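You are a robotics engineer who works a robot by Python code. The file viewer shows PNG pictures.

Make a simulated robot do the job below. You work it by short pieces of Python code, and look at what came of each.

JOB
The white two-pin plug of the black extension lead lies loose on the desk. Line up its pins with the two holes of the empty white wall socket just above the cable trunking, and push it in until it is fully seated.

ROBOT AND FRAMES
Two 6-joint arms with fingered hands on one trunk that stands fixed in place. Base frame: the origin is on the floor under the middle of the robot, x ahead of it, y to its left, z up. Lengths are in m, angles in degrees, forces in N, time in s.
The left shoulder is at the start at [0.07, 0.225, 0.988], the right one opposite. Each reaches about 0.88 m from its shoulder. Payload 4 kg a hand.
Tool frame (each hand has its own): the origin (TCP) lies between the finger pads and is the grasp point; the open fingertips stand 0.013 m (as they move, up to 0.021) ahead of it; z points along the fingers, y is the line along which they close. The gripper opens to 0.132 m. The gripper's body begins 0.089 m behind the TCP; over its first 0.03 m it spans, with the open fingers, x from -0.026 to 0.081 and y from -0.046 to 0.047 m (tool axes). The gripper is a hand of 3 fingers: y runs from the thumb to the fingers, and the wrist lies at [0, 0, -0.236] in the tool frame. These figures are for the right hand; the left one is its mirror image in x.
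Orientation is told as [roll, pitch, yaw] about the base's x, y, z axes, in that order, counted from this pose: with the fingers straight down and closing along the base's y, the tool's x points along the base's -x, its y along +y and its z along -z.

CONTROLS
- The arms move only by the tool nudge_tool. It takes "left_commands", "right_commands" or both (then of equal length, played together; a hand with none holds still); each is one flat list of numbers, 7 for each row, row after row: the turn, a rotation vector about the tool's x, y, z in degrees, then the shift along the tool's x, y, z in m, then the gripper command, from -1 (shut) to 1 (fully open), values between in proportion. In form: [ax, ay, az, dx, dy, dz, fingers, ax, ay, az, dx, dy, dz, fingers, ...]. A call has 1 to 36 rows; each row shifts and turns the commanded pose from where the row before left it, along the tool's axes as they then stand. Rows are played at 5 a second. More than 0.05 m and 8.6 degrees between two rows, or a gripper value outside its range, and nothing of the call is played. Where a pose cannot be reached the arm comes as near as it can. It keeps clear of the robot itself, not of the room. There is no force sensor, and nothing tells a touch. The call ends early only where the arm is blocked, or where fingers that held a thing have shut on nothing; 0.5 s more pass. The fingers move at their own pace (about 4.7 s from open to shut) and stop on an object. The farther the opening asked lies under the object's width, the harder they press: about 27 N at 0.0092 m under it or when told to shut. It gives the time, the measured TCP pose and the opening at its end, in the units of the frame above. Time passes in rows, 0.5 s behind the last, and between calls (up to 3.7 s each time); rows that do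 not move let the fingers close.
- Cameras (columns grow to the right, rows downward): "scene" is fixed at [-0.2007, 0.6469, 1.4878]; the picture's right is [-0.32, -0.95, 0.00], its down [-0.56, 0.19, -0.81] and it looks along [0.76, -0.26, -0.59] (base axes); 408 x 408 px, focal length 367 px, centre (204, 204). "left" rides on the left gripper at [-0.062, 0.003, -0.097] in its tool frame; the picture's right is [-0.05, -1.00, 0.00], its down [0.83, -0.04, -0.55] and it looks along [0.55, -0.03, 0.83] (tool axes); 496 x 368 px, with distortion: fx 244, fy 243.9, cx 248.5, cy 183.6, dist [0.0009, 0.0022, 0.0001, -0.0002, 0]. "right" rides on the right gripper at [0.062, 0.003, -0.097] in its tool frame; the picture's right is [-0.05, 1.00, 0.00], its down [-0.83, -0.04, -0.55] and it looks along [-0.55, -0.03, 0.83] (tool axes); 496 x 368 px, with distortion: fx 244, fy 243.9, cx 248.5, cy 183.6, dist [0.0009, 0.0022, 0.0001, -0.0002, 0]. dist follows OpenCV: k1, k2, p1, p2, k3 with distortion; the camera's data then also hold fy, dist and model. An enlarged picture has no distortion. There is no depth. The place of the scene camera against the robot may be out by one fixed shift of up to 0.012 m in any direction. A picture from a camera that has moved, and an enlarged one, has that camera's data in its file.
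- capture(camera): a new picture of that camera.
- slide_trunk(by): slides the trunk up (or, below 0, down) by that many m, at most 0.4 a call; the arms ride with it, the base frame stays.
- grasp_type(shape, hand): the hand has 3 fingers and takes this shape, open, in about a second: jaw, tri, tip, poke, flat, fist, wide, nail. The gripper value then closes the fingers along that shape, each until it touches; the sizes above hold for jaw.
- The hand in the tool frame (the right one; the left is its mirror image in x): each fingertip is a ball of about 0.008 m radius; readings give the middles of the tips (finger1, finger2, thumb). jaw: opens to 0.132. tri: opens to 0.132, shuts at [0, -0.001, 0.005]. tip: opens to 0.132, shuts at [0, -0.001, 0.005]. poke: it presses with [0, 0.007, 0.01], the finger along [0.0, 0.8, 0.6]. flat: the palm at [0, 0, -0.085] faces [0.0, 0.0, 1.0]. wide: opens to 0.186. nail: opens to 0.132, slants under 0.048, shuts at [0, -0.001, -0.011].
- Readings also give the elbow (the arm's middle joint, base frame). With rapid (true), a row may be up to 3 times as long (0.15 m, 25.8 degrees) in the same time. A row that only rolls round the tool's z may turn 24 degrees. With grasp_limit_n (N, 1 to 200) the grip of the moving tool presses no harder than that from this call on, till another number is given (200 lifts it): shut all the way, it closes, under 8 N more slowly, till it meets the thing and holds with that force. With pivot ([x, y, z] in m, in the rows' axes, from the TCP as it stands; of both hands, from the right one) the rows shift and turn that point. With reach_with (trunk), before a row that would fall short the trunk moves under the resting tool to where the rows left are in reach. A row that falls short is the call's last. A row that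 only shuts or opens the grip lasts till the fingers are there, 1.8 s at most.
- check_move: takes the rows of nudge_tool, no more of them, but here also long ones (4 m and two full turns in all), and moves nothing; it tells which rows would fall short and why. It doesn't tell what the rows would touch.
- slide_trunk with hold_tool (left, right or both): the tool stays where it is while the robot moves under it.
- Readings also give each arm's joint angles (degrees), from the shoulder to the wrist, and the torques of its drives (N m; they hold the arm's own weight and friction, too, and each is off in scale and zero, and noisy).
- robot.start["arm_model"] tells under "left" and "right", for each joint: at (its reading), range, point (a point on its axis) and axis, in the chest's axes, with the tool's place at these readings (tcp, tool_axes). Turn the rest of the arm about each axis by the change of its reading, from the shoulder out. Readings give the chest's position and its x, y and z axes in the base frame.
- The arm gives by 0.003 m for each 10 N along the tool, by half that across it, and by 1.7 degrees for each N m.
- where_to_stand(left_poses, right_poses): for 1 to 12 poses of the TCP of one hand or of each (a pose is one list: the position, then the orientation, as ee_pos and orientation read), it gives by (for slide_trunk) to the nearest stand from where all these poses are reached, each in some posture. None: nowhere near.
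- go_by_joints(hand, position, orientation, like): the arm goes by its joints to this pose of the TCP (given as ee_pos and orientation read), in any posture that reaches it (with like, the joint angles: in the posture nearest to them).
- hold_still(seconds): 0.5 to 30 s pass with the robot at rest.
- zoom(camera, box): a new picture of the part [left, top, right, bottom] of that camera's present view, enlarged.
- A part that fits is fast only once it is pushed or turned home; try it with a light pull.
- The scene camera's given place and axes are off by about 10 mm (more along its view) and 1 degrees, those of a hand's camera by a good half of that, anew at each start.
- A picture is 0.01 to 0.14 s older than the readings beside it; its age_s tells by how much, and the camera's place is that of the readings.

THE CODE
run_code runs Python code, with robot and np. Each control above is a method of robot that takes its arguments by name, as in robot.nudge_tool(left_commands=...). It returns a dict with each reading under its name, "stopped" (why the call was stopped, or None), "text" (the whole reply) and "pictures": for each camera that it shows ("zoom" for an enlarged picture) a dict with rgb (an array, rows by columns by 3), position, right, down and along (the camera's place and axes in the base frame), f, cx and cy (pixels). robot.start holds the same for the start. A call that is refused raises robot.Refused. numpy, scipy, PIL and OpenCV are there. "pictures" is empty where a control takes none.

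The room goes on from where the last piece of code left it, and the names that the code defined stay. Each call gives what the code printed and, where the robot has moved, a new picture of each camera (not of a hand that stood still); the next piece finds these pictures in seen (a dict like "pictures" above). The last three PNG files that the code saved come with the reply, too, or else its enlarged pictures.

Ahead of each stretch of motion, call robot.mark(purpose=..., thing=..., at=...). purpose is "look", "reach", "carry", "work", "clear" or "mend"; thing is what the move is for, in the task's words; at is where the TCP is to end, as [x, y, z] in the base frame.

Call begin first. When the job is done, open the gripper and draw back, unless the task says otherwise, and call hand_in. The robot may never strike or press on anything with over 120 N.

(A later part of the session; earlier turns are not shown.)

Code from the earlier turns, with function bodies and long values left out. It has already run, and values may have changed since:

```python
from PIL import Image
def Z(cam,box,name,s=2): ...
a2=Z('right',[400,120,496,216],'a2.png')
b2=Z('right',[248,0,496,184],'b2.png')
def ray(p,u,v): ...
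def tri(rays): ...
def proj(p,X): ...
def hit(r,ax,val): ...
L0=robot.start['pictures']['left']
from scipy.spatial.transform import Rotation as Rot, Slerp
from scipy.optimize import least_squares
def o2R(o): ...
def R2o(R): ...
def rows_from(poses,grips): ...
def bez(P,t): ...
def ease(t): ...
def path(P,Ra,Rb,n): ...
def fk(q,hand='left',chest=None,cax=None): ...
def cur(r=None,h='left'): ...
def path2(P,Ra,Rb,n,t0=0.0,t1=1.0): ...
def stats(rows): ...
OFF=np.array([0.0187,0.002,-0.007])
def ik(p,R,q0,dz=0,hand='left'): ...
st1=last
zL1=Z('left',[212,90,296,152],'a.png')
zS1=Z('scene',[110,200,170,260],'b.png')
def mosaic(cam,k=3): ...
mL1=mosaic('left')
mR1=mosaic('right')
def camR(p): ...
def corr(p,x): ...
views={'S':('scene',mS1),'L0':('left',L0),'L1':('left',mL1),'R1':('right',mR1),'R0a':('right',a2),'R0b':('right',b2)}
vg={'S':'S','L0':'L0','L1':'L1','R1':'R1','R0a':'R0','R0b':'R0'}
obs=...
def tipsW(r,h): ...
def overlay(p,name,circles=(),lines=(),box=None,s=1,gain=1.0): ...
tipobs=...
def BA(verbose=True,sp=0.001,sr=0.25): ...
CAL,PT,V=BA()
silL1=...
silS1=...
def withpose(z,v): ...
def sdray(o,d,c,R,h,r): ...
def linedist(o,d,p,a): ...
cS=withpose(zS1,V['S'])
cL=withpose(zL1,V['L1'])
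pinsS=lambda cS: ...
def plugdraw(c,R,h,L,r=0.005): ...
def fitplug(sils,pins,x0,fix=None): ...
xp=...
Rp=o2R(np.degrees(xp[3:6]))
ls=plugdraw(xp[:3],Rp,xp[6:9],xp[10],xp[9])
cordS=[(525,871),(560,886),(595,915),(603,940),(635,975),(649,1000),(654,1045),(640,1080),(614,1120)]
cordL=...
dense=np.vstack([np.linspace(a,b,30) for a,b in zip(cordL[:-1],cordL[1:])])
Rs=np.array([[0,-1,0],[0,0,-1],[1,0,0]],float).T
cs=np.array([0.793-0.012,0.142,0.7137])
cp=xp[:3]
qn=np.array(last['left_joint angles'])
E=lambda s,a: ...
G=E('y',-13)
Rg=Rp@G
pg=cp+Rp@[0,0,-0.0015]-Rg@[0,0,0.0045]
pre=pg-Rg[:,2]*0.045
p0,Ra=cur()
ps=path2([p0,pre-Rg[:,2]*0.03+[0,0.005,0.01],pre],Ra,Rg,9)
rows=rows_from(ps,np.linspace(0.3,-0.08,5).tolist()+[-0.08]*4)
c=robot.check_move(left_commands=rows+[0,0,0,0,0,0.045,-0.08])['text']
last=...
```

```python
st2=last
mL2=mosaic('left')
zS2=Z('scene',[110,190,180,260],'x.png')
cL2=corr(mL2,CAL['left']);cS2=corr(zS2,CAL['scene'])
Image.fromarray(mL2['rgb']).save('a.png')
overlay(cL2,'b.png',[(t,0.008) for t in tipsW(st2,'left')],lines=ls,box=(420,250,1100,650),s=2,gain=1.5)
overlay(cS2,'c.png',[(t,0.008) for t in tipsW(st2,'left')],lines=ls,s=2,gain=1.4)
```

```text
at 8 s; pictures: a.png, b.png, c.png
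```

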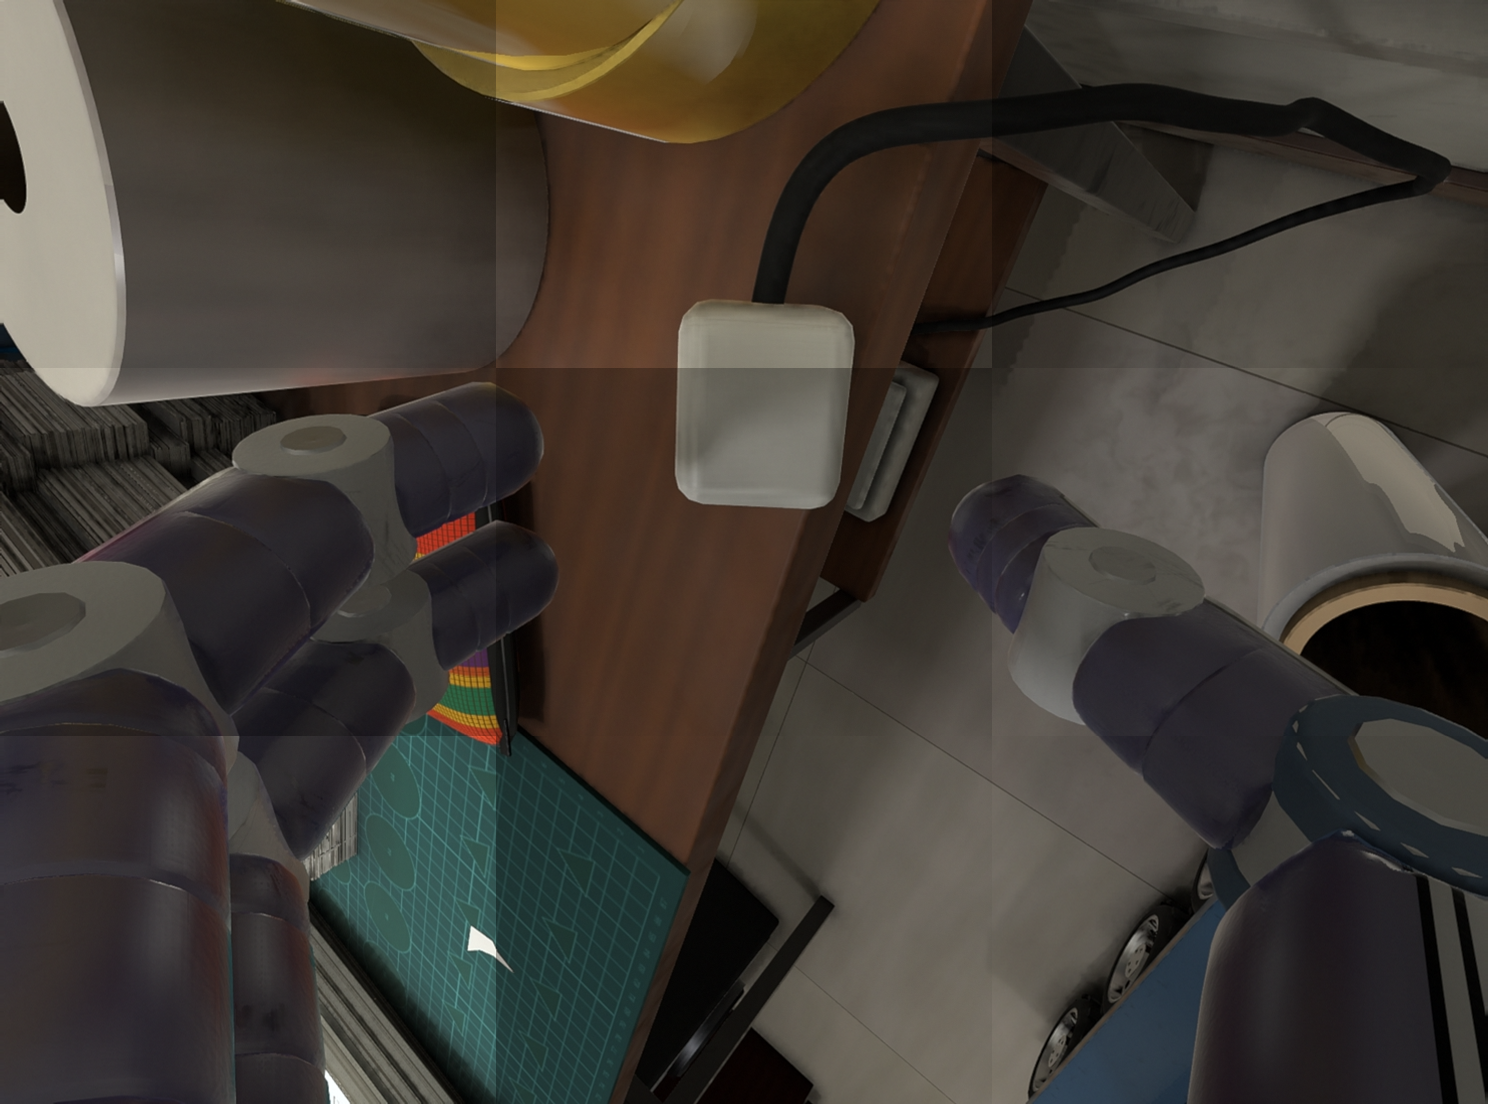

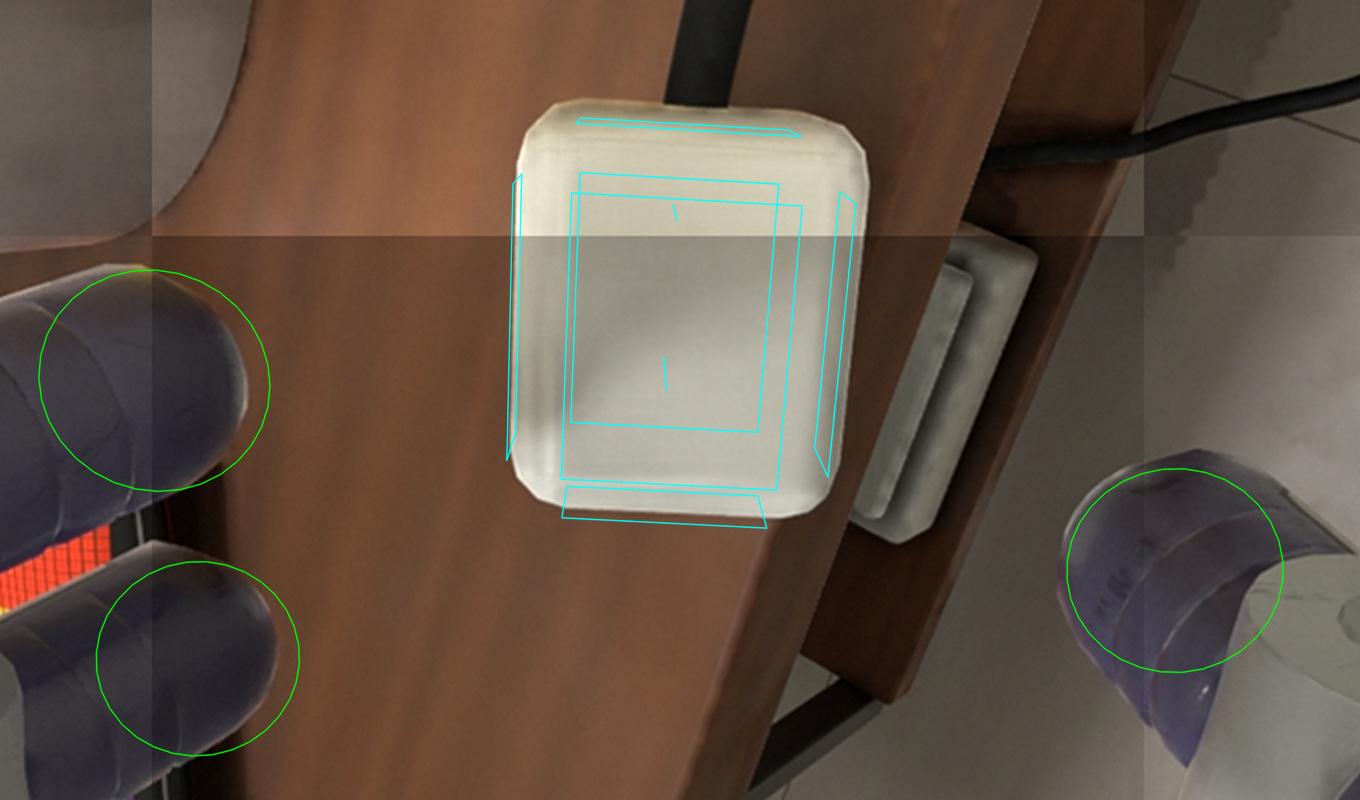

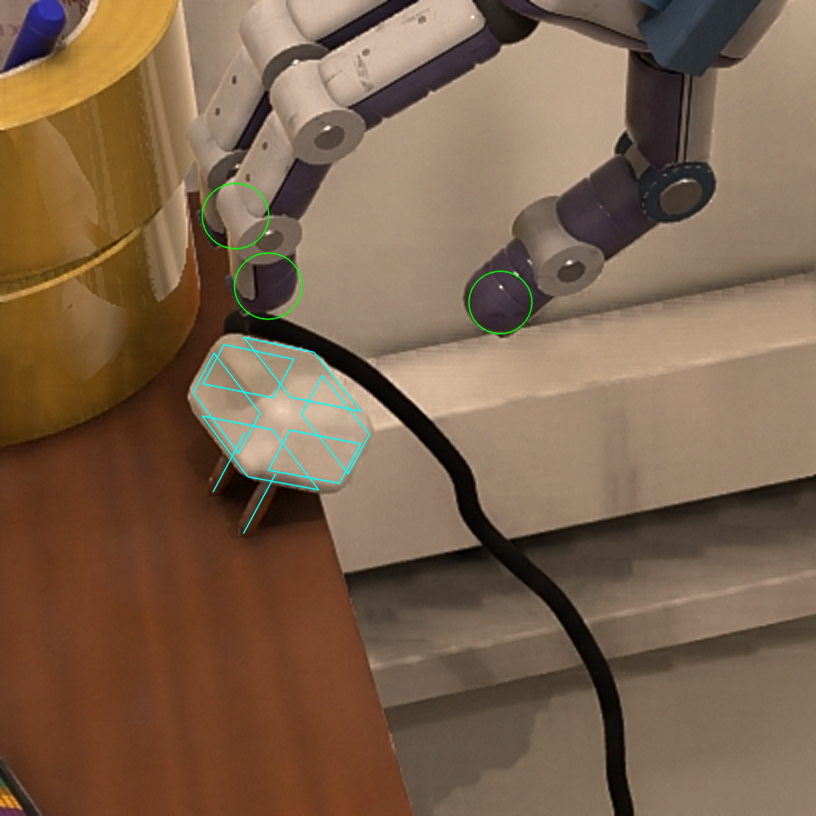

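```python
views['L2']=('left',mL2);vg['L2']='L2'
for n,uv in {'matc':(690,875),'scr1':(513,972),'scr2':(468,951),'cA':(393,778),'cB':(390,851),'cC':(389,917)}.items(): obs[n]['L2']=uv
CAL,PT,V=BA()
silL2=np.array([(585,98),(700,104),(795,110),(845,126),(866,152),(870,185),(855,330),(840,465),(828,497),(808,514),(780,519),(670,514),(563,508),(535,499),(517,480),(511,450),(514,300),(518,168),(526,134),(555,104)])/2+[420,250]
cS=withpose(zS1,V['S']);cL=withpose(zL1,V['L1'])
xp=fitplug([(cL,silL1,0.0003),(cS,silS1,0.0005),(V['L2'],silL2,0.0003)],pinsS(cS),xp)
DIM=np.array([0.02,0.017,0.012,0.006,0.0187,0.019,0])
xq=fitplug([(cS,silS1,0.001),(corr(mL2,CAL['left']),silL2,0.0003)],pinsS(cS),xp,DIM)
cordL2=np.array([(770,300),(790,210),(860,135),(1000,115),(1140,100),(1290,120),(1310,110),(1440,168),(1425,185),(1330,210),(1240,243),(1145,270),(1100,293),(990,320),(915,329)],float)
dense=np.vstack([np.linspace(a,b,30) for a,b in zip(cordL2[:-1],cordL2[1:])])
for uv in cordL:
    rs=[tri([ray(V['L1'],*uv),ray(V['L2'],*w)]) for w in dense];e=np.array([r[1][0] for r in rs])
    print(uv,[(dense[i].round(),rs[i][0].round(3),round(e[i],4)) for i in range(1,len(e)-1) if e[i]<=e[i-1] and e[i]<e[i+1] and e[i]<0.004])
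for y in (0.56,0.58,0.6,0.62): print(y,hit(ray(V['L2'],990,320),1,y),hit(ray(V['L2'],875,598),1,y),hit(ray(V['L2'],1045,185),1,y))
```

```text
matc S [-0.5871 -3.0873]
matc L1 [ 2.4478 -4.133 ]
matc L2 [-5.6798  6.4597]
scr1 S [-6.444   1.8941]
scr1 L1 [-5.9284 -9.3235]
scr1 L2 [ 8.7282 14.0706]
scr2 S [-7.217  2.359]
scr2 L1 [ -5.0459 -12.6129]
scr2 L2 [ 8.1559 18.4444]
cA S [7.5448 0.7995]
cA L1 [ 4.5002 12.866 ]
cA L2 [ -6.8268 -17.3976]
cB S [5.1797 0.218 ]
cB L1 [1.5704 9.0558]
cB L2 [ -2.5428 -13.4597]
cC S [4.2511 0.2432]
cC L1 [-0.0899  7.1275]
cC L2 [  0.0373 -11.9685]
x1 S [ 1.3134 -2.3909]
x1 L0 [-2.1439  0.6571]
x2 S [-2.2338  1.1572]
x2 L0 [ 2.956 -0.746]
tip L1 left 0 [0.8428 1.8716]
tip L1 left 1 [2.2003 2.4435]
tip L1 left 2 [-1.2362 -4.8938]
tip S left 1 [-1.4846 -1.5839]
tip S left 2 [-0.5084 -1.9318]
cost 3268.8473198503857 62 desk 0.7605949290863095
scene [-11.2632   6.6199  31.9227] [ 0.0025  1.1594 -0.9161]
left [-5.0052 -1.6028  3.3018] [-1.26    1.8103  2.5733]
right [-3.5933  1.8291  0.193 ] [ 1.0338  0.5977 -0.3548]
L0 [ 0.4942 -0.5584  3.3822] [ 0.0635 -0.9271  0.093 ]
L1 [-1.9138  6.3649  6.5912] [-0.0421 -1.2718 -2.4745]
L2 [ -1.956   -5.5197 -13.0273] [-0.4073  2.1676  3.9512]
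R0 [ 0.1187  0.0593 -0.1519] [0.1082 0.1427 0.0631]
R1 [-0.0536 -0.5973  0.0072] [ 0.2313  0.0646 -0.1271]
roll [0.6595 0.7027 0.8533]
matc [0.4934 0.5483 0.759 ]
scr1 [0.358  0.6163 0.7587]
scr2 [0.3398 0.6467 0.7574]
cA [0.453  0.7018 0.7611]
cB [0.3996 0.7035 0.7611]
cC [0.3457 0.7049 0.7612]
cD [0.292  0.7071 0.7608]
cE [0.2932 0.7593 0.7604]
x1 [0.2252 0.5598 0.817 ]
x2 [0.232  0.7507 0.8078]
glue [0.7285 0.175  0.265 ]
film [0.764  0.0506 0.4331]
hL [0.7831 0.1521 0.7186]
hR [0.7835 0.1333 0.7187]
c [0.666  0.5563 0.7737] o [26.1335 -4.1109 13.0677] dims [76.3316 62.4803  0.1153] r,L,sp,off [ 5.     32.6533 18.8532 -0.2156] cost 4.825263442168258 68
c [0.6669 0.5571 0.7752] o [29.7626  6.0985 16.0353] dims [40.4    34.3247 24.0988] r,L,sp,off [ 5.908  18.7068 19.0066  0.0043] cost 215.31314595355553 53
[757. 310.] [(array([952., 122.]), array([ 0.795,  0.762, -0.074]), np.float64(0.0005))]
[762. 255.] [(array([784., 235.]), array([0.706, 0.579, 0.722]), np.float64(0.0001)), (array([790., 210.]), array([0.71 , 0.584, 0.707]), np.float64(0.002)), (array([884., 132.]), array([0.743, 0.621, 0.546]), np.float64(0.0003))]
[790. 222.] [(array([785., 232.]), array([0.71 , 0.563, 0.758]), np.float64(0.0)), (array([790., 210.]), array([0.713, 0.566, 0.749]), np.float64(0.0014)), (array([884., 132.]), array([0.738, 0.586, 0.646]), np.float64(0.0))]
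[850. 214.] [(array([976., 118.]), array([0.748, 0.559, 0.635]), np.float64(0.0003)), (array([1000.,  115.]), array([0.754, 0.56 , 0.609]), np.float64(0.0025))]
[900. 210.] [(array([1063.,  108.]), array([0.757, 0.536, 0.616]), np.float64(0.0))]
[968. 230.] [(array([1197.,  108.]), array([0.775, 0.498, 0.525]), np.float64(0.0)), (array([1036.,  309.]), array([0.71 , 0.504, 0.771]), np.float64(0.0001)), (array([990., 320.]), array([0.707, 0.506, 0.786]), np.float64(0.0025))]
[1000.  246.] [(array([1259.,  116.]), array([0.784, 0.473, 0.459]), np.float64(0.0001)), (array([1140.,  272.]), array([0.718, 0.49 , 0.723]), np.float64(0.0)), (array([1100.,  293.]), array([0.713, 0.493, 0.747]), np.float64(0.002))]
[1027.  267.] [(array([1319.,  114.]), array([0.812, 0.436, 0.288]), np.float64(0.0006)), (array([1227.,  247.]), array([0.727, 0.472, 0.655]), np.float64(0.0001))]
[1018.  287.] [(array([1319.,  114.]), array([0.848, 0.415, 0.025]), np.float64(0.0004)), (array([1224.,  248.]), array([0.727, 0.47 , 0.613]), np.float64(0.0001))]
[930. 340.] [(array([1081.,  298.]), array([0.699, 0.508, 0.587]), np.float64(0.0))]
[860. 385.] [(array([1171.,  104.]), array([0.576, 0.424, 2.126]), np.float64(0.0001)), (array([998., 318.]), array([0.674, 0.548, 0.512]), np.float64(0.0003)), (array([990., 320.]), array([0.674, 0.548, 0.527]), np.float64(0.0009))]
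[820. 403.] [(array([1135.,  101.]), array([0.619, 0.412, 1.792]), np.float64(0.0007)), (array([1140.,  100.]), array([0.621, 0.416, 1.768]), np.float64(0.0008)), (array([949., 325.]), array([0.659, 0.577, 0.482]), np.float64(0.0001))]
0.56 [0.6645 0.56   0.4538] [0.4944 0.56   0.5155] [0.739  0.56   0.4298]
0.58 [0.6477 0.58   0.3249] [0.4307 0.58   0.4035] [0.7427 0.58   0.2942]
0.6 [0.6309 0.6    0.1959] [0.3671 0.6    0.2915] [0.7465 0.6    0.1586]
0.62 [0.6141 0.62   0.0669] [0.3035 0.62   0.1796] [0.7502 0.62   0.023 ]
at 8 s; pictures: none, as the robot has not moved
```

```python
del obs['cA']['L2']
for n,uv in {'cB':(393,778),'cC':(390,851),'cD':(389,917)}.items(): obs[n]['L2']=uv
CAL,PT,V=BA()
cS=withpose(zS1,V['S']);cL=withpose(zL1,V['L1'])
xp0=np.r_[0.6668,0.5591,0.7773,np.radians([35,0,14.3]),DIM]
xp=fitplug([(cL,silL1,0.0003),(cS,silS1,0.0005),(V['L2'],silL2,0.0003)],pinsS(cS),xp0)
xq=fitplug([(cS,silS1,0.001),(corr(mL2,CAL['left']),silL2,0.0003)],pinsS(cS),xp,DIM)
for uv in cordL:
    rs=[tri([ray(V['L1'],*uv),ray(V['L2'],*w)]) for w in dense];e=np.array([r[1][0] for r in rs])
    print(uv,[(dense[i].round(),rs[i][0].round(3)) for i in range(1,len(e)-1) if e[i]<=e[i-1] and e[i]<e[i+1] and e[i]<0.001 and 0.3<rs[i][0][2]<0.8])
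for y in (0.55,0.56,0.57): print(y,hit(ray(V['L2'],990,320),1,y),hit(ray(V['L2'],875,598),1,y),hit(ray(V['L2'],1045,185),1,y))
```

```text
cost 27.29204168207069 62 desk 0.7536682815298467
scene [ 3.0798 -1.3664 20.0454] [-0.248   0.3229 -0.5669]
left [ 0.4469 -0.2765  5.5613] [-0.1396 -0.3146  0.1816]
right [-1.6153  0.3209  0.0703] [ 0.3165 -0.0947 -0.2826]
L0 [-0.0552 -0.3455  0.4562] [ 0.0855 -0.1665 -0.015 ]
L1 [ 0.3805 -0.131   0.3887] [-0.0294 -0.1121  0.0514]
L2 [-0.6468  0.194   0.7059] [-0.0582  0.1548 -0.0438]
R0 [-0.0666  0.3919 -0.0309] [-0.0241 -0.0343  0.144 ]
R1 [-0.0202 -0.3987 -0.0499] [ 0.1017  0.0114 -0.1076]
roll [0.6716 0.7076 0.8511]
matc [0.4997 0.5489 0.7534]
scr1 [0.3627 0.6147 0.7545]
scr2 [0.3434 0.6453 0.7543]
cA [0.4647 0.7112 0.7538]
cB [0.4087 0.7114 0.7539]
cC [0.3533 0.7117 0.7537]
cD [0.2972 0.7113 0.7536]
cE [0.2974 0.7647 0.7536]
x1 [0.2326 0.5579 0.8025]
x2 [0.2348 0.7539 0.8028]
glue [0.7461 0.1749 0.2437]
film [0.7787 0.0495 0.4176]
hL [0.7924 0.1511 0.7137]
hR [0.7926 0.1323 0.7138]
c [0.6674 0.5589 0.7764] o [33.5127 -0.9456 13.85  ] dims [40.919  34.9441 23.051 ] r,L,sp,off [ 6.5457 19.3764 18.9933 -0.5217] cost 50.970832137748154 68
c [0.6684 0.5589 0.7767] o [34.1885  0.2968 14.3285] dims [40.1986 34.1693 24.0552] r,L,sp,off [ 5.9502 18.7084 19.0013  0.007 ] cost 37.29598843346318 53
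[757. 310.] []
[762. 255.] [(array([797., 202.]), array([0.707, 0.565, 0.775])), (array([937., 124.]), array([0.734, 0.595, 0.653]))]
[790. 222.] [(array([843., 153.]), array([0.716, 0.556, 0.779])), (array([879., 132.]), array([0.722, 0.56 , 0.76 ]))]
[850. 214.] [(array([1019.,  113.]), array([0.733, 0.543, 0.735]))]
[900. 210.] [(array([1140.,  100.]), array([0.743, 0.527, 0.711]))]
[968. 230.] [(array([1314.,  112.]), array([0.761, 0.5  , 0.63 ]))]
[1000.  246.] [(array([1377.,  140.]), array([0.762, 0.482, 0.604])), (array([1296.,  223.]), array([0.727, 0.488, 0.734]))]
[1027.  267.] [(array([1436.,  166.]), array([0.768, 0.462, 0.542])), (array([1422.,  186.]), array([0.755, 0.466, 0.596]))]
[1018.  287.] [(array([1436.,  166.]), array([0.793, 0.452, 0.377])), (array([1418.,  187.]), array([0.769, 0.46 , 0.486]))]
[930. 340.] [(array([1237.,  244.]), array([0.734, 0.511, 0.444]))]
[860. 385.] [(array([1122.,  282.]), array([0.701, 0.564, 0.369]))]
[820. 403.] [(array([1047.,  306.]), array([0.678, 0.587, 0.43 ]))]
0.55 [0.687  0.55   0.6705] [0.581 0.55  0.668] [0.7252 0.55   0.6723]
0.56 [0.6829 0.56   0.6339] [0.5605 0.56   0.631 ] [0.727  0.56   0.6359]
0.57 [0.6787 0.57   0.5974] [0.54   0.57   0.5941] [0.7287 0.57   0.5996]
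at 8 s; pictures: none, as the robot has not moved
```

```python
cp=np.array([0.6683,0.5589,0.7768]);Rp=o2R([34.6,0.2,14.3])
Rg=Rp@G
pg=cp+Rp@[0,0,-0.0015]-Rg@[0,0,0.0045]
p0,Ra=cur()
print(Ra.T@(pg-p0),Rot.from_matrix(Ra.T@Rg).as_rotvec(degrees=True))
rows=rows_from(path2([p0,pg],Ra,Rg,6),np.linspace(-0.12,-0.26,6))
last=robot.nudge_tool(left_commands=rows)
def brief(r):
    for k in ['stopped','clock','left_ee_pos','left_orientation','left_gripper_width','left_fingertips','left_joint angles','left_joint torques']: print(k,r[k])
brief(last)
st3=last
zL3=Z('left',[166,110,332,234],'x.png');zS3=Z('scene',[105,190,175,260],'x.png')
ls=plugdraw(cp,Rp,DIM[:3],DIM[4],DIM[3])
overlay(corr(zL3,CAL['left']),'a.png',[(t,0.008) for t in tipsW(st3,'left')],lines=ls,s=2,gain=1.5)
overlay(corr(zS3,CAL['scene']),'b.png',s=2,gain=1.4)
import os;os.remove('x.png')
```

```text
[-0.0002 -0.0019  0.0468] [ 0.351  -0.0292  0.7794]
stopped None
clock 9.7
left_ee_pos [0.6683, 0.5567, 0.7807]
left_orientation [35.3, -10.4, 6.7]
left_gripper_width 0.0486
left_fingertips [[-0.0121, 0.0341, 0.0056], [0.0117, 0.0329, 0.0046], [0.0, -0.0329, 0.0046]]
left_joint angles [109.3, 20.9, 0.0, 53.3, -54.9, -48.8, 115.1]
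left_joint torques [14.93, -3.52, 1.25, -7.27, -0.74, 0.34, -0.14]
at 10 s; pictures: scene, left, a.png, b.png
```

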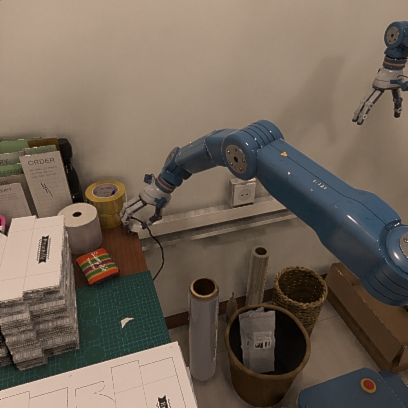

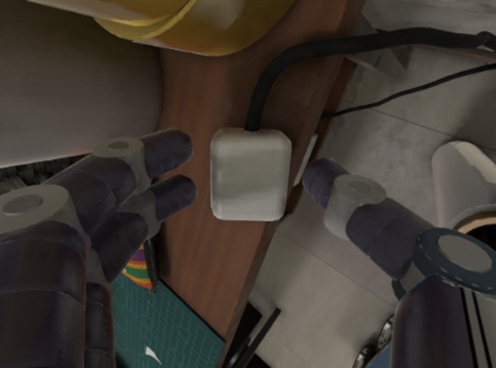

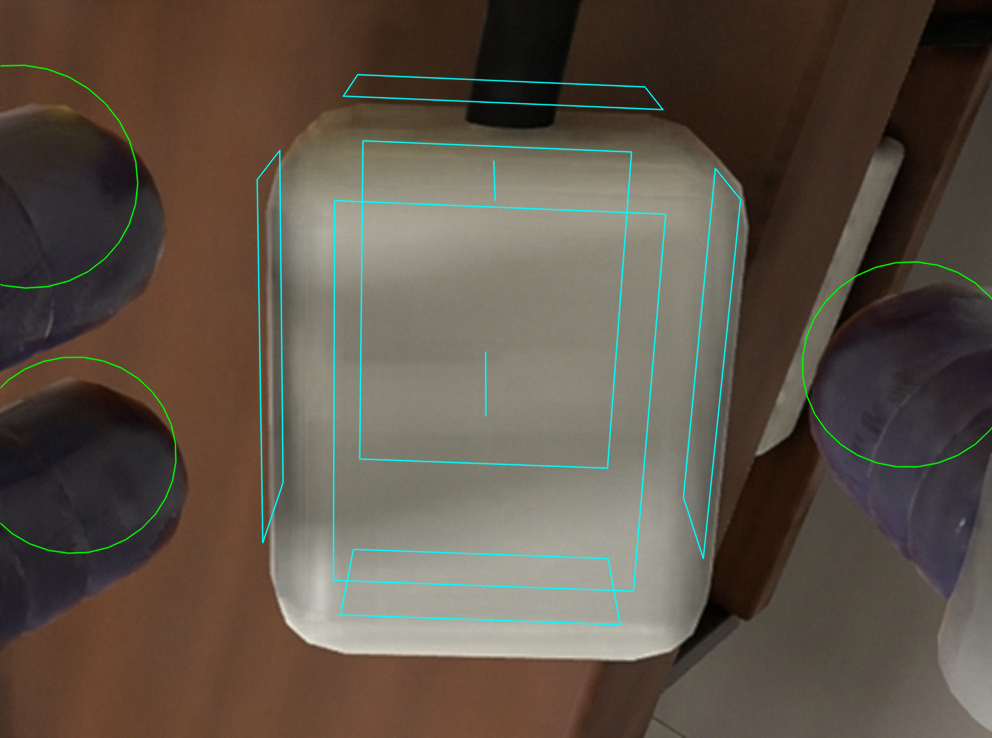

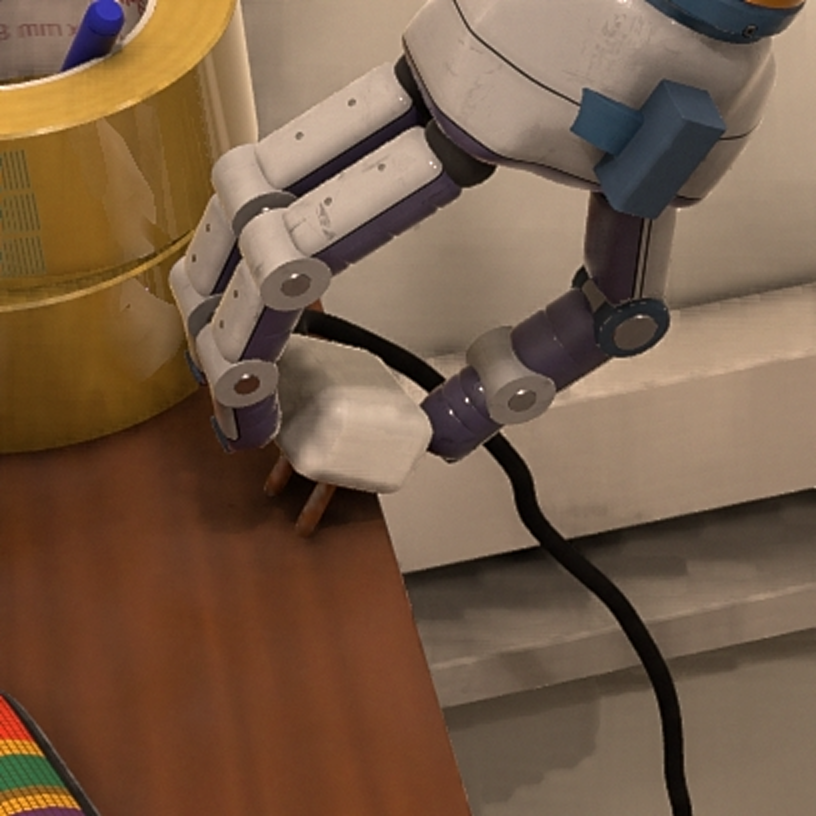

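```python
r=robot.zoom(camera='left',box=[166,110,332,234]);print(r.keys());print(r['text'])
print({a:b for a,b in zL3.items() if a!='rgb'});print({a:b for a,b in seen['left'].items() if a!='rgb'})
def toTool(p,st,h='left'):
    t,R=cur(st,h);q=dict(p);q['position']=R.T@(p['position']-t)
    for k in ['right','down','along']: q[k]=R.T@p[k]
    return q
for p,st in [(L0,robot.start),(mL1,st1),(mL2,st2),(zL3,st3)]:
    q=toTool(p,st);print(q['position'],q['right'],q['down'],q['along'])
print(st3['pictures'].keys())
```

```text
dict_keys(['stopped', 'text', '2.97 times; it has an f, cx and cy of its own', 'pictures'])
2.97 times; it has an f, cx and cy of its own
{'position': array([0.7185, 0.5077, 0.8709]), 'right': array([ 0.2482, -0.7907, -0.5595]), 'down': array([-0.8465, -0.4579,  0.2716]), 'along': array([-0.471 ,  0.4063, -0.783 ]), 'f': 725.6, 'cx': 246.4, 'cy': 218.9, 'age_s': 0.108}
{'position': array([0.7185, 0.5077, 0.8709]), 'right': array([ 0.2482, -0.7907, -0.5595]), 'down': array([-0.8465, -0.4579,  0.2716]), 'along': array([-0.471 ,  0.4063, -0.783 ]), 'f': 244.0, 'cx': 248.5, 'cy': 183.6, 'fy': 243.9, 'dist': array([ 0.0009,  0.0022,  0.0001, -0.0002,  0.    ]), 'model': 'radial', 'age_s': 0.108}
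[-0.0603  0.0017 -0.0968] [-0.0521 -0.9986  0.0017] [ 0.8313 -0.0444 -0.5539] [ 0.5532 -0.0274  0.8325]
[-0.0617  0.0028 -0.0966] [-0.0541 -0.9986  0.0004] [ 0.8305 -0.0452 -0.5552] [ 0.5544 -0.0297  0.8318]
[-0.0628  0.0044 -0.0974] [-0.0493 -0.9988 -0.0013] [ 0.8319 -0.0405 -0.5535] [ 0.5527 -0.0284  0.8329]
[-0.0597  0.0022 -0.0974] [-0.0507 -0.9986  0.0013] [ 0.8304 -0.0429 -0.5555] [ 0.5548 -0.027   0.8315]
dict_keys([])
at 10 s; pictures: 082_zoom.png
```

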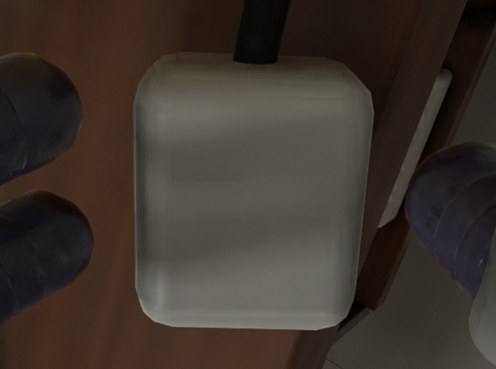

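```python
MNT={'left':dict(position=np.array([-0.0618,0.003,-0.097]),right=np.array([-0.0515,-0.9987,0]),down=np.array([0.831,-0.043,-0.5545]),along=np.array([0.5538,-0.0285,0.8322])),
'right':dict(position=np.array([0.0618,0.003,-0.097]),right=np.array([-0.0515,0.9987,0]),down=np.array([-0.831,-0.043,-0.5545]),along=np.array([-0.5538,-0.0285,0.8322]))}
def toWorld(p,t,R):
    q=dict(p);q['position']=t+R@p['position']
    for k in ['right','down','along']: q[k]=R@p[k]
    return q
def fuse(p,st,h='left'):
    t,R=cur(st,h);R2=camR(p)@camR(MNT[h]).T
    Rm=Rot.from_matrix([R,R2]).mean().as_matrix()
    tm=(t+p['position']-Rm@MNT[h]['position'])/2
    s=dict(st);s[h+'_ee_pos']=tm;s[h+'_orientation']=R2o(Rm)
    return toWorld(withpose(p,MNT[h]),tm,Rm),s
fL0,s0=fuse(L0,robot.start);fL1,s1=fuse(mL1,st1);fL2,s2=fuse(mL2,st2);fR1,s1=fuse(mR1,s1,'right')
views.update(L0=('left',fL0),L1=('left',fL1),L2=('left',fL2),R1=('right',fR1),R0a=('right',fuse(a2,robot.start,'right')[0]),R0b=('right',fuse(b2,robot.start,'right')[0]))
tipobs=[(v,g,s1,h,i,uv,sg) for v,g,st,h,i,uv,sg in tipobs[:11]]
tipobs+=[('L2','L2',s2,'left',0,(487,437),4),('L2','L2',s2,'left',1,(508,572),4),('L2','L2',s2,'left',2,(1004,531),4)]
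CAL,PT,V=BA(sp=0.0008,sr=0.2)
silL3=np.array([(365,104),(430,107),(600,113),(650,116),(688,128),(730,168),(743,190),(749,232),(732,400),(712,592),(695,633),(672,654),(632,661),(490,658),(350,654),(308,645),(284,620),(271,575),(269,400),(268,213),(277,172),(312,122),(328,111)])/2
TL=lambda z:corr(withpose(z,MNT['left']),CAL['left'])
fL3,s3=fuse(zL3,st3)
cS=withpose(zS1,V['S']);cL=withpose(zL1,V['L1'])
xp=fitplug([(cL,silL1,0.0003),(cS,silS1,0.0005),(V['L2'],silL2,0.0005)],pinsS(cS),xp0)
t3,R3=cur(s3)
x3=fitplug([(corr(fL3,CAL['left']),silL3,0.0002)],[],xp0,DIM)
for x in (xp,x3):
    Rq=o2R(np.degrees(x[3:6]));print('tips in plug frame',[(Rq.T@(t-x[:3])*1000).round(1) for t in tipsW(s3,'left')])
```

```text
cost 31.399970780110202 68 desk 0.7533516519643342
scene [ 2.6592 -1.2947 19.9122] [-0.2338  0.3454 -0.6448]
left [ 0.4876 -0.3936  6.1181] [-0.1869 -0.2926  0.1856]
right [ 0.3502  1.2867 -2.4936] [ 0.2568 -0.2286 -0.3954]
L0 [ 0.0479 -0.1828  0.4111] [ 0.0406 -0.1202  0.0106]
L1 [ 0.4263 -0.1553  0.2123] [-0.0303 -0.0391 -0.013 ]
L2 [-0.6866  0.0758  0.4302] [-0.0008  0.0594  0.0395]
R0 [-0.1771  0.2165  0.1366] [ 0.0161 -0.1052  0.1052]
R1 [ 0.0749 -0.3043 -0.1235] [ 0.0395  0.0467 -0.1101]
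roll [0.6717 0.7076 0.8506]
matc [0.4997 0.5487 0.7531]
scr1 [0.3627 0.6145 0.7542]
scr2 [0.3434 0.6451 0.754 ]
cA [0.4646 0.711  0.7534]
cB [0.4086 0.7111 0.7535]
cC [0.3533 0.7114 0.7534]
cD [0.2971 0.711  0.7533]
cE [0.2973 0.7645 0.7533]
x1 [0.2325 0.5576 0.8027]
x2 [0.2346 0.7537 0.8025]
glue [0.7458 0.1743 0.2444]
film [0.7783 0.0493 0.4187]
hL [0.792  0.1513 0.7146]
hR [0.7921 0.1326 0.7149]
c [0.6672 0.5586 0.7763] o [34.8396 -0.2167 14.1599] dims [40.5152 34.5044 23.7636] r,L,sp,off [ 6.363  18.7539 19.0069 -0.4706] cost 22.64444002108757 68
c [0.6673 0.5582 0.7766] o [35.8148  0.6726 14.5975] dims [40.0198 33.9788 24.0019] r,L,sp,off [ 5.9921 18.7    19.      0.    ] cost 2.519550453397072 33
tips in plug frame [array([-12.7,  34.4,  -1.9]), array([10.8, 33.3,  2.3]), array([ -0.3, -32.5,  -0.4])]
tips in plug frame [array([-12.6,  34.6,  -1. ]), array([10.8, 33.4,  3.6]), array([ -0.4, -32.4,  -0.5])]
at 10 s; pictures: none, as the robot has not moved
```

```python
d=G.T@np.array([0.0008,-0.0003,-0.0018])
rows=[0,0,0,*map(float,d),-1]+[0,0,0,0,0,0,-1]
last=robot.nudge_tool(left_commands=rows);brief(last);st4=last
zL4=Z('left',[166,110,332,234],'x.png');zS4=Z('scene',[105,190,175,260],'x.png')
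overlay(TL(zL4),'a.png',[(np.array(t),0.008) for t in st4['left_fingertips']],s=2,gain=1.5)
overlay(corr(zS4,CAL['scene']),'b.png',s=2,gain=1.4);os.remove('x.png')
```

```text
stopped None
clock 10.6
left_ee_pos [0.6677, 0.5551, 0.7834]
left_orientation [35.4, -10.5, 6.6]
left_gripper_width 0.0307
left_fingertips [[-0.0122, 0.0237, 0.0062], [0.0118, 0.0235, 0.0056], [-0.0004, -0.0245, 0.0043]]
left_joint angles [109.9, 20.8, 0.0, 54.2, -55.5, -48.7, 115.8]
left_joint torques [14.79, -3.97, 1.33, -6.94, -0.53, 0.27, -0.15]
at 11 s; pictures: scene, left, a.png, b.png
```

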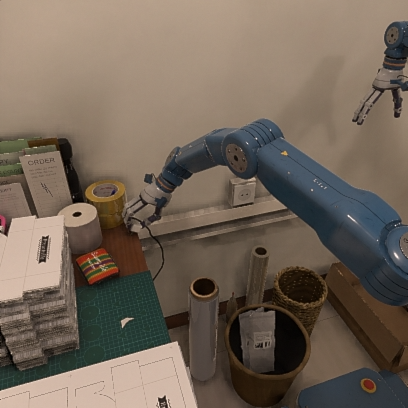

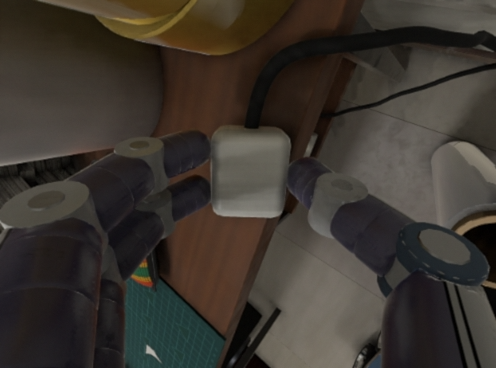

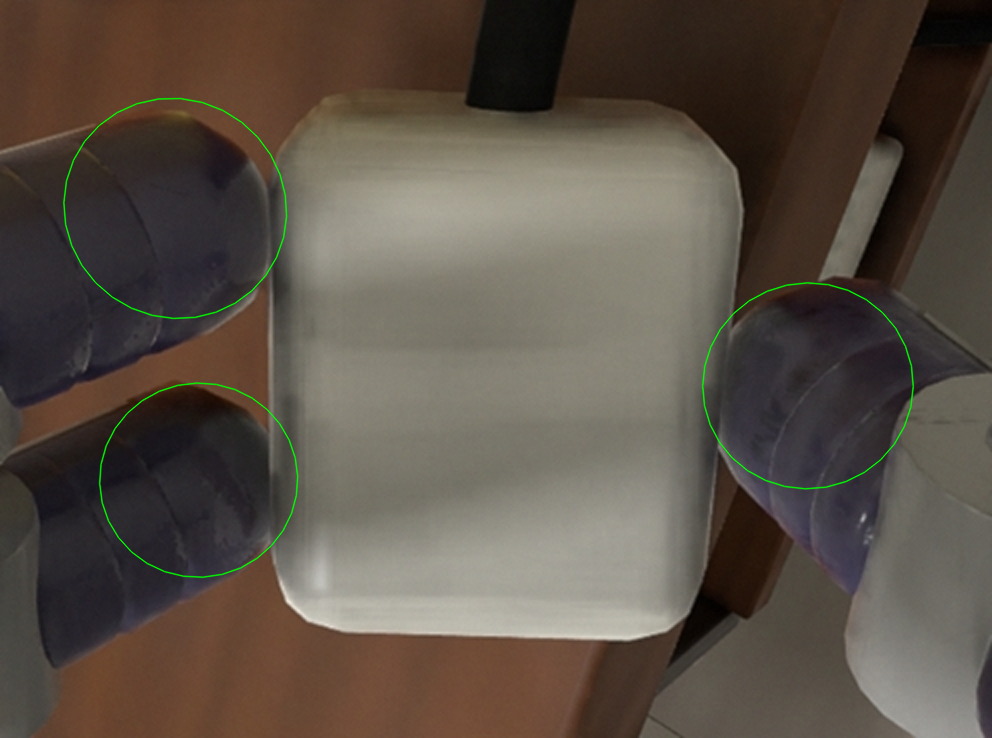

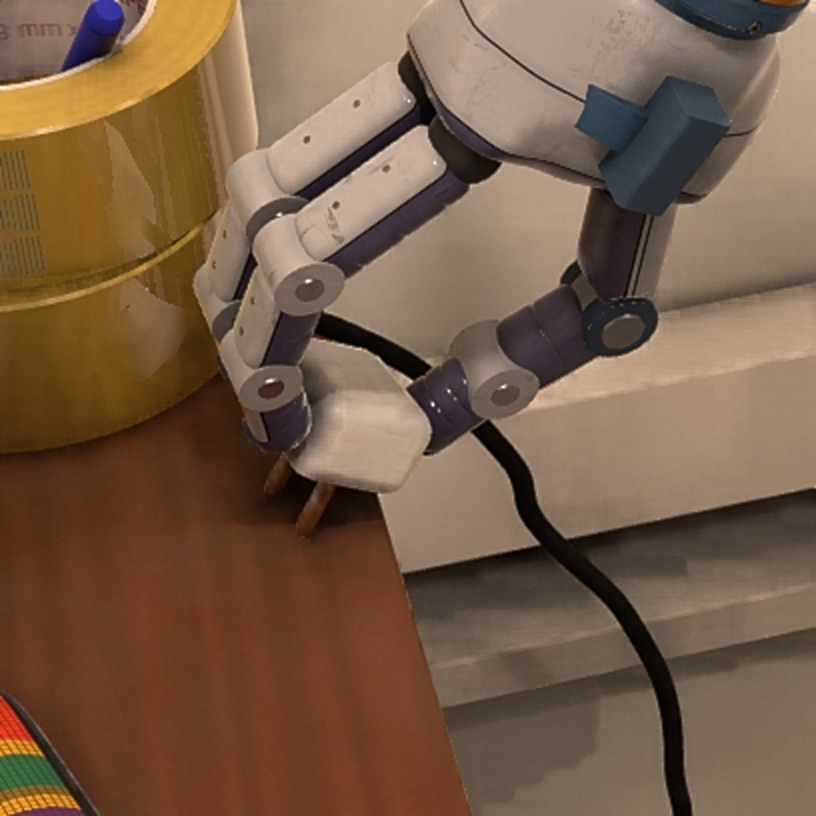

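```python
for z in (0.665,0.67,0.675):
    print(z,'S',[hit(ray(V['S'],*uv),2,z) for uv in [(600,903),(1130,798)]],'R',[hit(ray(V['R1'],*uv),2,z) for uv in [(655,432),(1160,411)]])
print('wall',[hit(ray(V['R1'],*uv),2,0.668) for uv in [(655,474),(1160,456)]])
fL4,s4=fuse(zL4,st4);t4,R4=cur(s4)
cp=np.array([0.6673,0.5584,0.7765]);Rp=o2R([35.0,0.1,14.3])
Rtp=R4.T@Rp;ctp=R4.T@(cp-t4);print('plug in tool',ctp,Rot.from_matrix(Rtp).as_rotvec(degrees=True))
hc=(PT['hL']+PT['hR'])/2
Ri=Rs@Rtp.T;pi_=hc+[-0.012-0.06,0,0]-Ri@ctp
q4,_=ik(t4,R4,st4['left_joint angles'],0.08);print(q4,st4['left_joint angles'])
lift=t4+[-0.01,-0.05,0.035]
qa,_=ik(lift,R4,q4,0.08);qb,_=ik(pi_,Ri,[82,-15,0,58,29,69,166],0.08);print(qa,qb,pi_,R2o(Ri))
ch=np.array(robot.start['chest position'])+[0,0,0.08]
for t in np.linspace(0,1,11):
    q=qa+(qb-qa)*t;p,R,pts=fk(q,'left',ch);p=p+OFF
    print(q.round(0),p.round(3),'cam',(p+R@[-0.081,0,-0.09]).round(3),'d',np.linalg.norm(p-[0.65,0.65,0.44]).round(3))
```

```text
0.665 S [array([0.785 , 0.4946, 0.665 ]), array([ 0.7833, -0.0151,  0.665 ])] R [array([ 0.7972, -0.2954,  0.665 ]), array([0.7967, 0.0377, 0.665 ])]
0.67 S [array([0.779 , 0.4955, 0.67  ]), array([ 0.7773, -0.011 ,  0.67  ])] R [array([ 0.795 , -0.2946,  0.67  ]), array([0.7946, 0.0348, 0.67  ])]
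0.675 S [array([0.7731, 0.4964, 0.675 ]), array([ 0.7714, -0.007 ,  0.675 ])] R [array([ 0.7928, -0.2938,  0.675 ]), array([0.7924, 0.032 , 0.675 ])]
wall [array([ 0.827 , -0.2985,  0.668 ]), array([0.8281, 0.0444, 0.668 ])]
plug in tool [ 0.001  -0.0009  0.0073] [-0.3299 13.019  -0.1206]
[109.2001  20.7132   0.      53.6856 -54.8348 -49.3539 114.9032] [109.9, 20.8, 0.0, 54.2, -55.5, -48.7, 115.8]
[118.1357  16.8241   0.      65.6656 -57.427  -51.0857 121.9164] [ 87.1604 -18.515    0.      74.9856  32.0138  80.3317 172.6432] [0.7127 0.1413 0.7138] [-90.3407  -0.0823 103.0192]
[118.  17.   0.  66. -57. -51. 122.] [0.658 0.505 0.818] cam [0.729 0.461 0.905] d 0.405
[115.  13.   0.  67. -48. -38. 127.] [0.692 0.438 0.771] cam [0.748 0.412 0.875] d 0.395
[112.  10.   0.  68. -40. -25. 132.] [0.721 0.37  0.735] cam [0.759 0.366 0.85 ] d 0.413
[109.   6.   0.  68. -31. -12. 137.] [0.745 0.306 0.71 ] cam [0.763 0.326 0.828] d 0.448
[106.   3.   0.  69. -22.   1. 142.] [0.763 0.249 0.695] cam [0.761 0.293 0.808] d 0.488
[103.  -1.   0.  70. -13.  15. 147.] [0.776 0.204 0.688] cam [0.753 0.266 0.79 ] d 0.526
[100.  -4.   0.  71.  -4.  28. 152.] [0.781 0.171 0.687] cam [0.737 0.246 0.772] d 0.555
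[ 96.  -8.   0.  72.   5.  41. 157.] [0.779 0.15  0.691] cam [0.715 0.23  0.755] d 0.574
[ 93. -11.   0.  73.  14.  54. 162.] [0.768 0.14  0.696] cam [0.686 0.218 0.739] d 0.583
[ 90. -15.   0.  74.  23.  67. 168.] [0.746 0.139 0.704] cam [0.649 0.209 0.725] d 0.584
[ 87. -19.   0.  75.  32.  80. 173.] [0.713 0.141 0.714] cam [0.607 0.2   0.713] d 0.581
at 11 s; pictures: none, as the robot has not moved
```

```python
for dz in (0.08,0.11,0.13,0.15):
    for so in (-0.01,0.02,0.04,0.06):
        q,e=ik(hc+[-0.012-so,0,0]-Ri@ctp,Ri,[82,-15,0,58,29,69,166],dz);print(dz,so,q.round(1),round(e,3))
def wristpath(P,qa,qb,n,dz,t0=0.0):
    ch=np.array(robot.start['chest position'])+[0,0,dz];q=np.array(qa,float);out=[];Q=[]
    for i in range(n+1):
        t=i/n;p=bez(P,ease(t));u=np.clip((t-t0)/(1-t0),0,1);u=0.75*u+0.25*(3*u*u-2*u**3)
        q[4:]=qa[4:]+(qb[4:]-qa[4:])*u
        def f(x):
            q[[0,1,3]]=x;return fk(q,'left',ch)[0]+OFF-p
        s=least_squares(f,q[[0,1,3]],xtol=1e-12,ftol=1e-14,gtol=1e-14);q[[0,1,3]]=s.x
        U,_,W=np.linalg.svd(fk(q,'left',ch)[1])
        out.append((p,U@W));Q.append(q.copy())
    return out,Q
pi_=hc+[-0.012-0.04,0,0]-Ri@ctp
qb,_=ik(pi_,Ri,[82,-15,0,58,29,69,166],0.08)
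ps,Q=wristpath([t4,t4+[-0.005,-0.06,0.07],[0.69,0.16,0.73],pi_],q4,qb,28,0.08,0.05)
for (p,R),q in zip(ps[::2],Q[::2]): print(p.round(3),q.round(0),(p+R@[-0.081,0,-0.09]).round(3))
rows=rows_from(ps,[-1]*28);print(stats(rows));print(robot.check_move(left_commands=rows)['text'])
```

```text
0.08 -0.01 [ 80.8 -15.    0.   54.2  30.2  67.8 164.7] 0.0
0.08 0.02 [ 84.2 -16.4   0.   64.2  30.7  73.6 168.3] 0.0
0.08 0.04 [ 85.8 -17.4   0.   69.9  31.3  77.1 170.5] 0.0
0.08 0.06 [ 87.2 -18.5   0.   75.   32.   80.3 172.6] 0.0
0.11 -0.01 [ 73.5 -14.    0.   44.5  29.1  65.9 162.5] 0.0
0.11 0.02 [ 77.7 -15.2   0.   56.3  29.3  72.6 166.6] 0.0
0.11 0.04 [ 79.6 -16.1   0.   62.5  29.8  76.5 168.8] 0.0
0.11 0.06 [ 81.1 -17.1   0.   68.   30.4  80.  170.9] 0.0
0.13 -0.01 [ 67.5 -13.3   0.   35.7  28.5  63.5 160.6] 0.0
0.13 0.02 [ 72.9 -14.5   0.   49.9  28.4  71.3 165.2] 0.0
0.13 0.04 [ 75.2 -15.3   0.   56.8  28.8  75.5 167.5] 0.0
0.13 0.06 [ 76.8 -16.2   0.   62.8  29.3  79.3 169.6] 0.0
0.15 -0.01 [ 58.4 -12.6   0.   20.5  28.2  58.1 156.8] 0.0
0.15 0.02 [ 67.4 -13.8   0.   42.   27.6  69.2 163.5] 0.0
0.15 0.04 [ 70.3 -14.5   0.   50.1  27.8  74.  166.1] 0.0
0.15 0.06 [ 72.3 -15.3   0.   56.7  28.2  78.2 168.3] 0.0
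[0.668 0.555 0.783] [109.  21.   0.  54. -55. -49. 115.] [0.739 0.511 0.87 ]
[0.667 0.546 0.791] [113.  22.   0.  58. -53. -47. 116.] [0.736 0.508 0.883]
[0.667 0.53  0.798] [119.  26.   0.  65. -48. -39. 119.] [0.721 0.515 0.906]
[0.668 0.505 0.803] [125.  30.   0.  73. -42. -30. 123.] [0.704 0.518 0.918]
[0.669 0.471 0.804] [129.  33.   0.  80. -35. -21. 127.] [0.686 0.51  0.918]
[0.672 0.43  0.8  ] [131.  33.   0.  87. -29. -11. 132.] [0.671 0.488 0.907]
[0.677 0.383 0.792] [130.  29.   0.  93. -22.  -1. 136.] [0.662 0.451 0.891]
[0.682 0.333 0.781] [128.  21.   0.  98. -14.  10. 141.] [0.657 0.404 0.875]
[0.689 0.284 0.767] [124.  12.   0. 100.  -7.  21. 146.] [0.654 0.355 0.859]
[0.697 0.239 0.753] [120.   2.   0. 101.   0.  31. 150.] [0.65 0.31 0.84]
[0.705 0.202 0.74 ] [114.  -6.   0.  99.   7.  42. 155.] [0.646 0.273 0.818]
[0.713 0.174 0.729] [108. -11.   0.  95.  14.  52. 159.] [0.64  0.246 0.794]
[0.72  0.156 0.721] [102. -15.   0.  89.  20.  61. 163.] [0.634 0.226 0.768]
[0.727 0.145 0.716] [ 94. -17.   0.  81.  26.  69. 167.] [0.629 0.212 0.741]
[0.733 0.141 0.714] [ 86. -17.   0.  70.  31.  77. 171.] [0.627 0.2   0.713]
(28, np.float64(8.09), np.float64(0.026))
left hand would fall short: row 13, 14, 15, 16, 17, 18, 19, 20, 21, 27, 28 (row 13: the arm can't take that pose from this posture; short by 0.023 m and 3.0 degrees; another posture of the arm reaches the last pose; with reach_with the robot looks for a place from which the rows are in reach)
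left fingertips at the last pose, as now bent (base frame): [[0.735, 0.154, 0.688], [0.741, 0.131, 0.688], [0.736, 0.142, 0.737]]
at 11 s; pictures: scene
```

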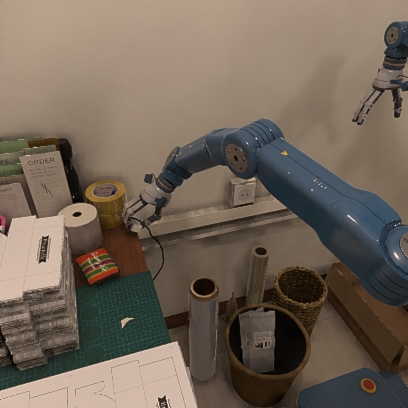

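```python
for st in [robot.start,st1,st2,st3,st4]:
    p,R,_=fk(st['left_joint angles'],'left',st['chest position'],st['chest axes']);t,Rm=cur(st)
    print((t-p)*1000,Rot.from_matrix(Rm@R.T).as_rotvec(degrees=True))
def chk(rows):
    return robot.check_move(left_commands=rows)['text'].split('\n')[0]
P=[t4,t4+[-0.005,-0.06,0.07],[0.69,0.16,0.73],pi_]
for n in (27,28,29):
    ps,Q=wristpath(P,q4,qb,n,0.08,0.05)
    k=int(np.argmin([abs(q[5]) for q in Q]))
    for a in (-2,-1,0,1,2):
        ps2=[(p,E('z',a*np.exp(-((i-k)/6)**2))@R) for i,(p,R) in enumerate(ps)]
        print(n,k,round(Q[k][5],1),a,chk(rows_from(ps2,[-1]*n))[:230])
```

```text
[18.6523  1.9187 -4.5975] [-0.132   1.1901 -0.0242]
[ 15.8319  -0.6822 -12.399 ] [ 0.0331  1.078  -0.0525]
[ 14.6875  -2.2427 -14.314 ] [-0.0052  1.0575  0.1769]
[ 13.9746  -0.562  -13.3343] [-0.0477  1.0639 -0.0042]
[ 13.8499  -0.2526 -12.6339] [-0.06    1.0947 -0.0378]
27 12 1.8 -2 left hand would fall short: row 16, 17, 18, 19, 20, 21, 22, 23, 24, 25, 26, 27 (row 16: joint 4 at its end (1 is at the shoulder); short by 0.009 m and 2.0 degrees; another posture of the arm reaches the last pose; with reach_with
27 12 1.8 -1 left hand would fall short: row 12, 13, 14, 15, 16, 17, 22, 24, 26, 27 (row 12: the arm can't take that pose from this posture; short by 0.006 m and 1.0 degrees; another posture of the arm reaches the last pose; with reach_with th
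27 12 1.8 0 left hand would fall short: row 12, 13, 14, 15, 16, 17, 18, 23, 25, 26, 27 (row 12: the arm can't take that pose from this posture; short by 0.006 m and 1.0 degrees; another posture of the arm reaches the last pose; with reach_wit
27 12 1.8 1 left hand would fall short: row 12, 13, 14, 15, 16, 17, 18, 19, 24, 26, 27 (row 12: the arm can't take that pose from this posture; short by 0.007 m and 1.0 degrees; another posture of the arm reaches the last pose; with reach_wit
27 12 1.8 2 left hand would fall short: row 12, 13, 14, 15, 16, 17, 18, 19, 20, 25, 27 (row 12: the arm can't take that pose from this posture; short by 0.008 m and 1.0 degrees; another posture of the arm reaches the last pose; with reach_wit
28 12 -0.5 -2 left hand would fall short: row 17, 18, 19, 20, 21, 22, 23, 24, 25, 26, 27, 28 (row 17: joint 4 at its end (1 is at the shoulder); short by 0.025 m and 3.0 degrees; another posture of the arm reaches the last pose; with reach_with
28 12 -0.5 -1 left hand would fall short: row 17, 18, 19, 20, 21, 22, 23, 24, 25, 26, 27, 28 (row 17: joint 4 at its end (1 is at the shoulder); short by 0.025 m and 4.0 degrees; another posture of the arm reaches the last pose; with reach_with
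28 12 -0.5 0 left hand would fall short: row 13, 14, 15, 16, 17, 18, 19, 20, 21, 27, 28 (row 13: the arm can't take that pose from this posture; short by 0.023 m and 3.0 degrees; another posture of the arm reaches the last pose; with reach_wit
28 12 -0.5 1 left hand would fall short: row 13, 14, 15, 16, 17, 18, 19, 20, 26, 28 (row 13: the arm can't take that pose from this posture; short by 0.023 m and 3.0 degrees; another posture of the arm reaches the last pose; with reach_with th
28 12 -0.5 2 left hand would fall short: row 13, 14, 15, 16, 17, 18, 19, 20, 21, 22, 23, 24, 25, 26, 27, 28 (row 13: the arm can't take that pose from this posture; short by 0.024 m and 3.0 degrees; another posture of the arm reaches the last 
29 13 2.4 -2 left hand would fall short: row 13, 14, 18, 20, 22, 24, 25, 26, 27, 28, 29 (row 13: the arm can't take that pose from this posture; short by 0.008 m and 1.0 degrees; another posture of the arm reaches the last pose; with reach_wit
29 13 2.4 -1 left hand would fall short: row 13, 14, 15, 16, 17, 18, 23, 25, 27, 28, 29 (row 13: the arm can't take that pose from this posture; short by 0.009 m and 1.0 degrees; another posture of the arm reaches the last pose; with reach_wit
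29 13 2.4 0 left hand would fall short: row 13, 14, 15, 16, 17, 18, 19, 20, 26, 28, 29 (row 13: the arm can't take that pose from this posture; short by 0.009 m and 1.0 degrees; another posture of the arm reaches the last pose; with reach_wit
29 13 2.4 1 left hand would fall short: row 13, 14, 15, 16, 17, 18, 19, 20, 21, 22, 23 (row 13: the arm can't take that pose from this posture; short by 0.017 m and 2.0 degrees; another posture of the arm reaches the last pose; with reach_wit
29 13 2.4 2 left hand would fall short: row 13, 14, 15, 16, 17, 18, 19, 20, 21, 22, 23, 24, 25, 26, 27, 28, 29 (row 13: the arm can't take that pose from this posture; short by 0.011 m and 2.0 degrees; another posture of the arm reaches the l
at 11 s; pictures: scene
```

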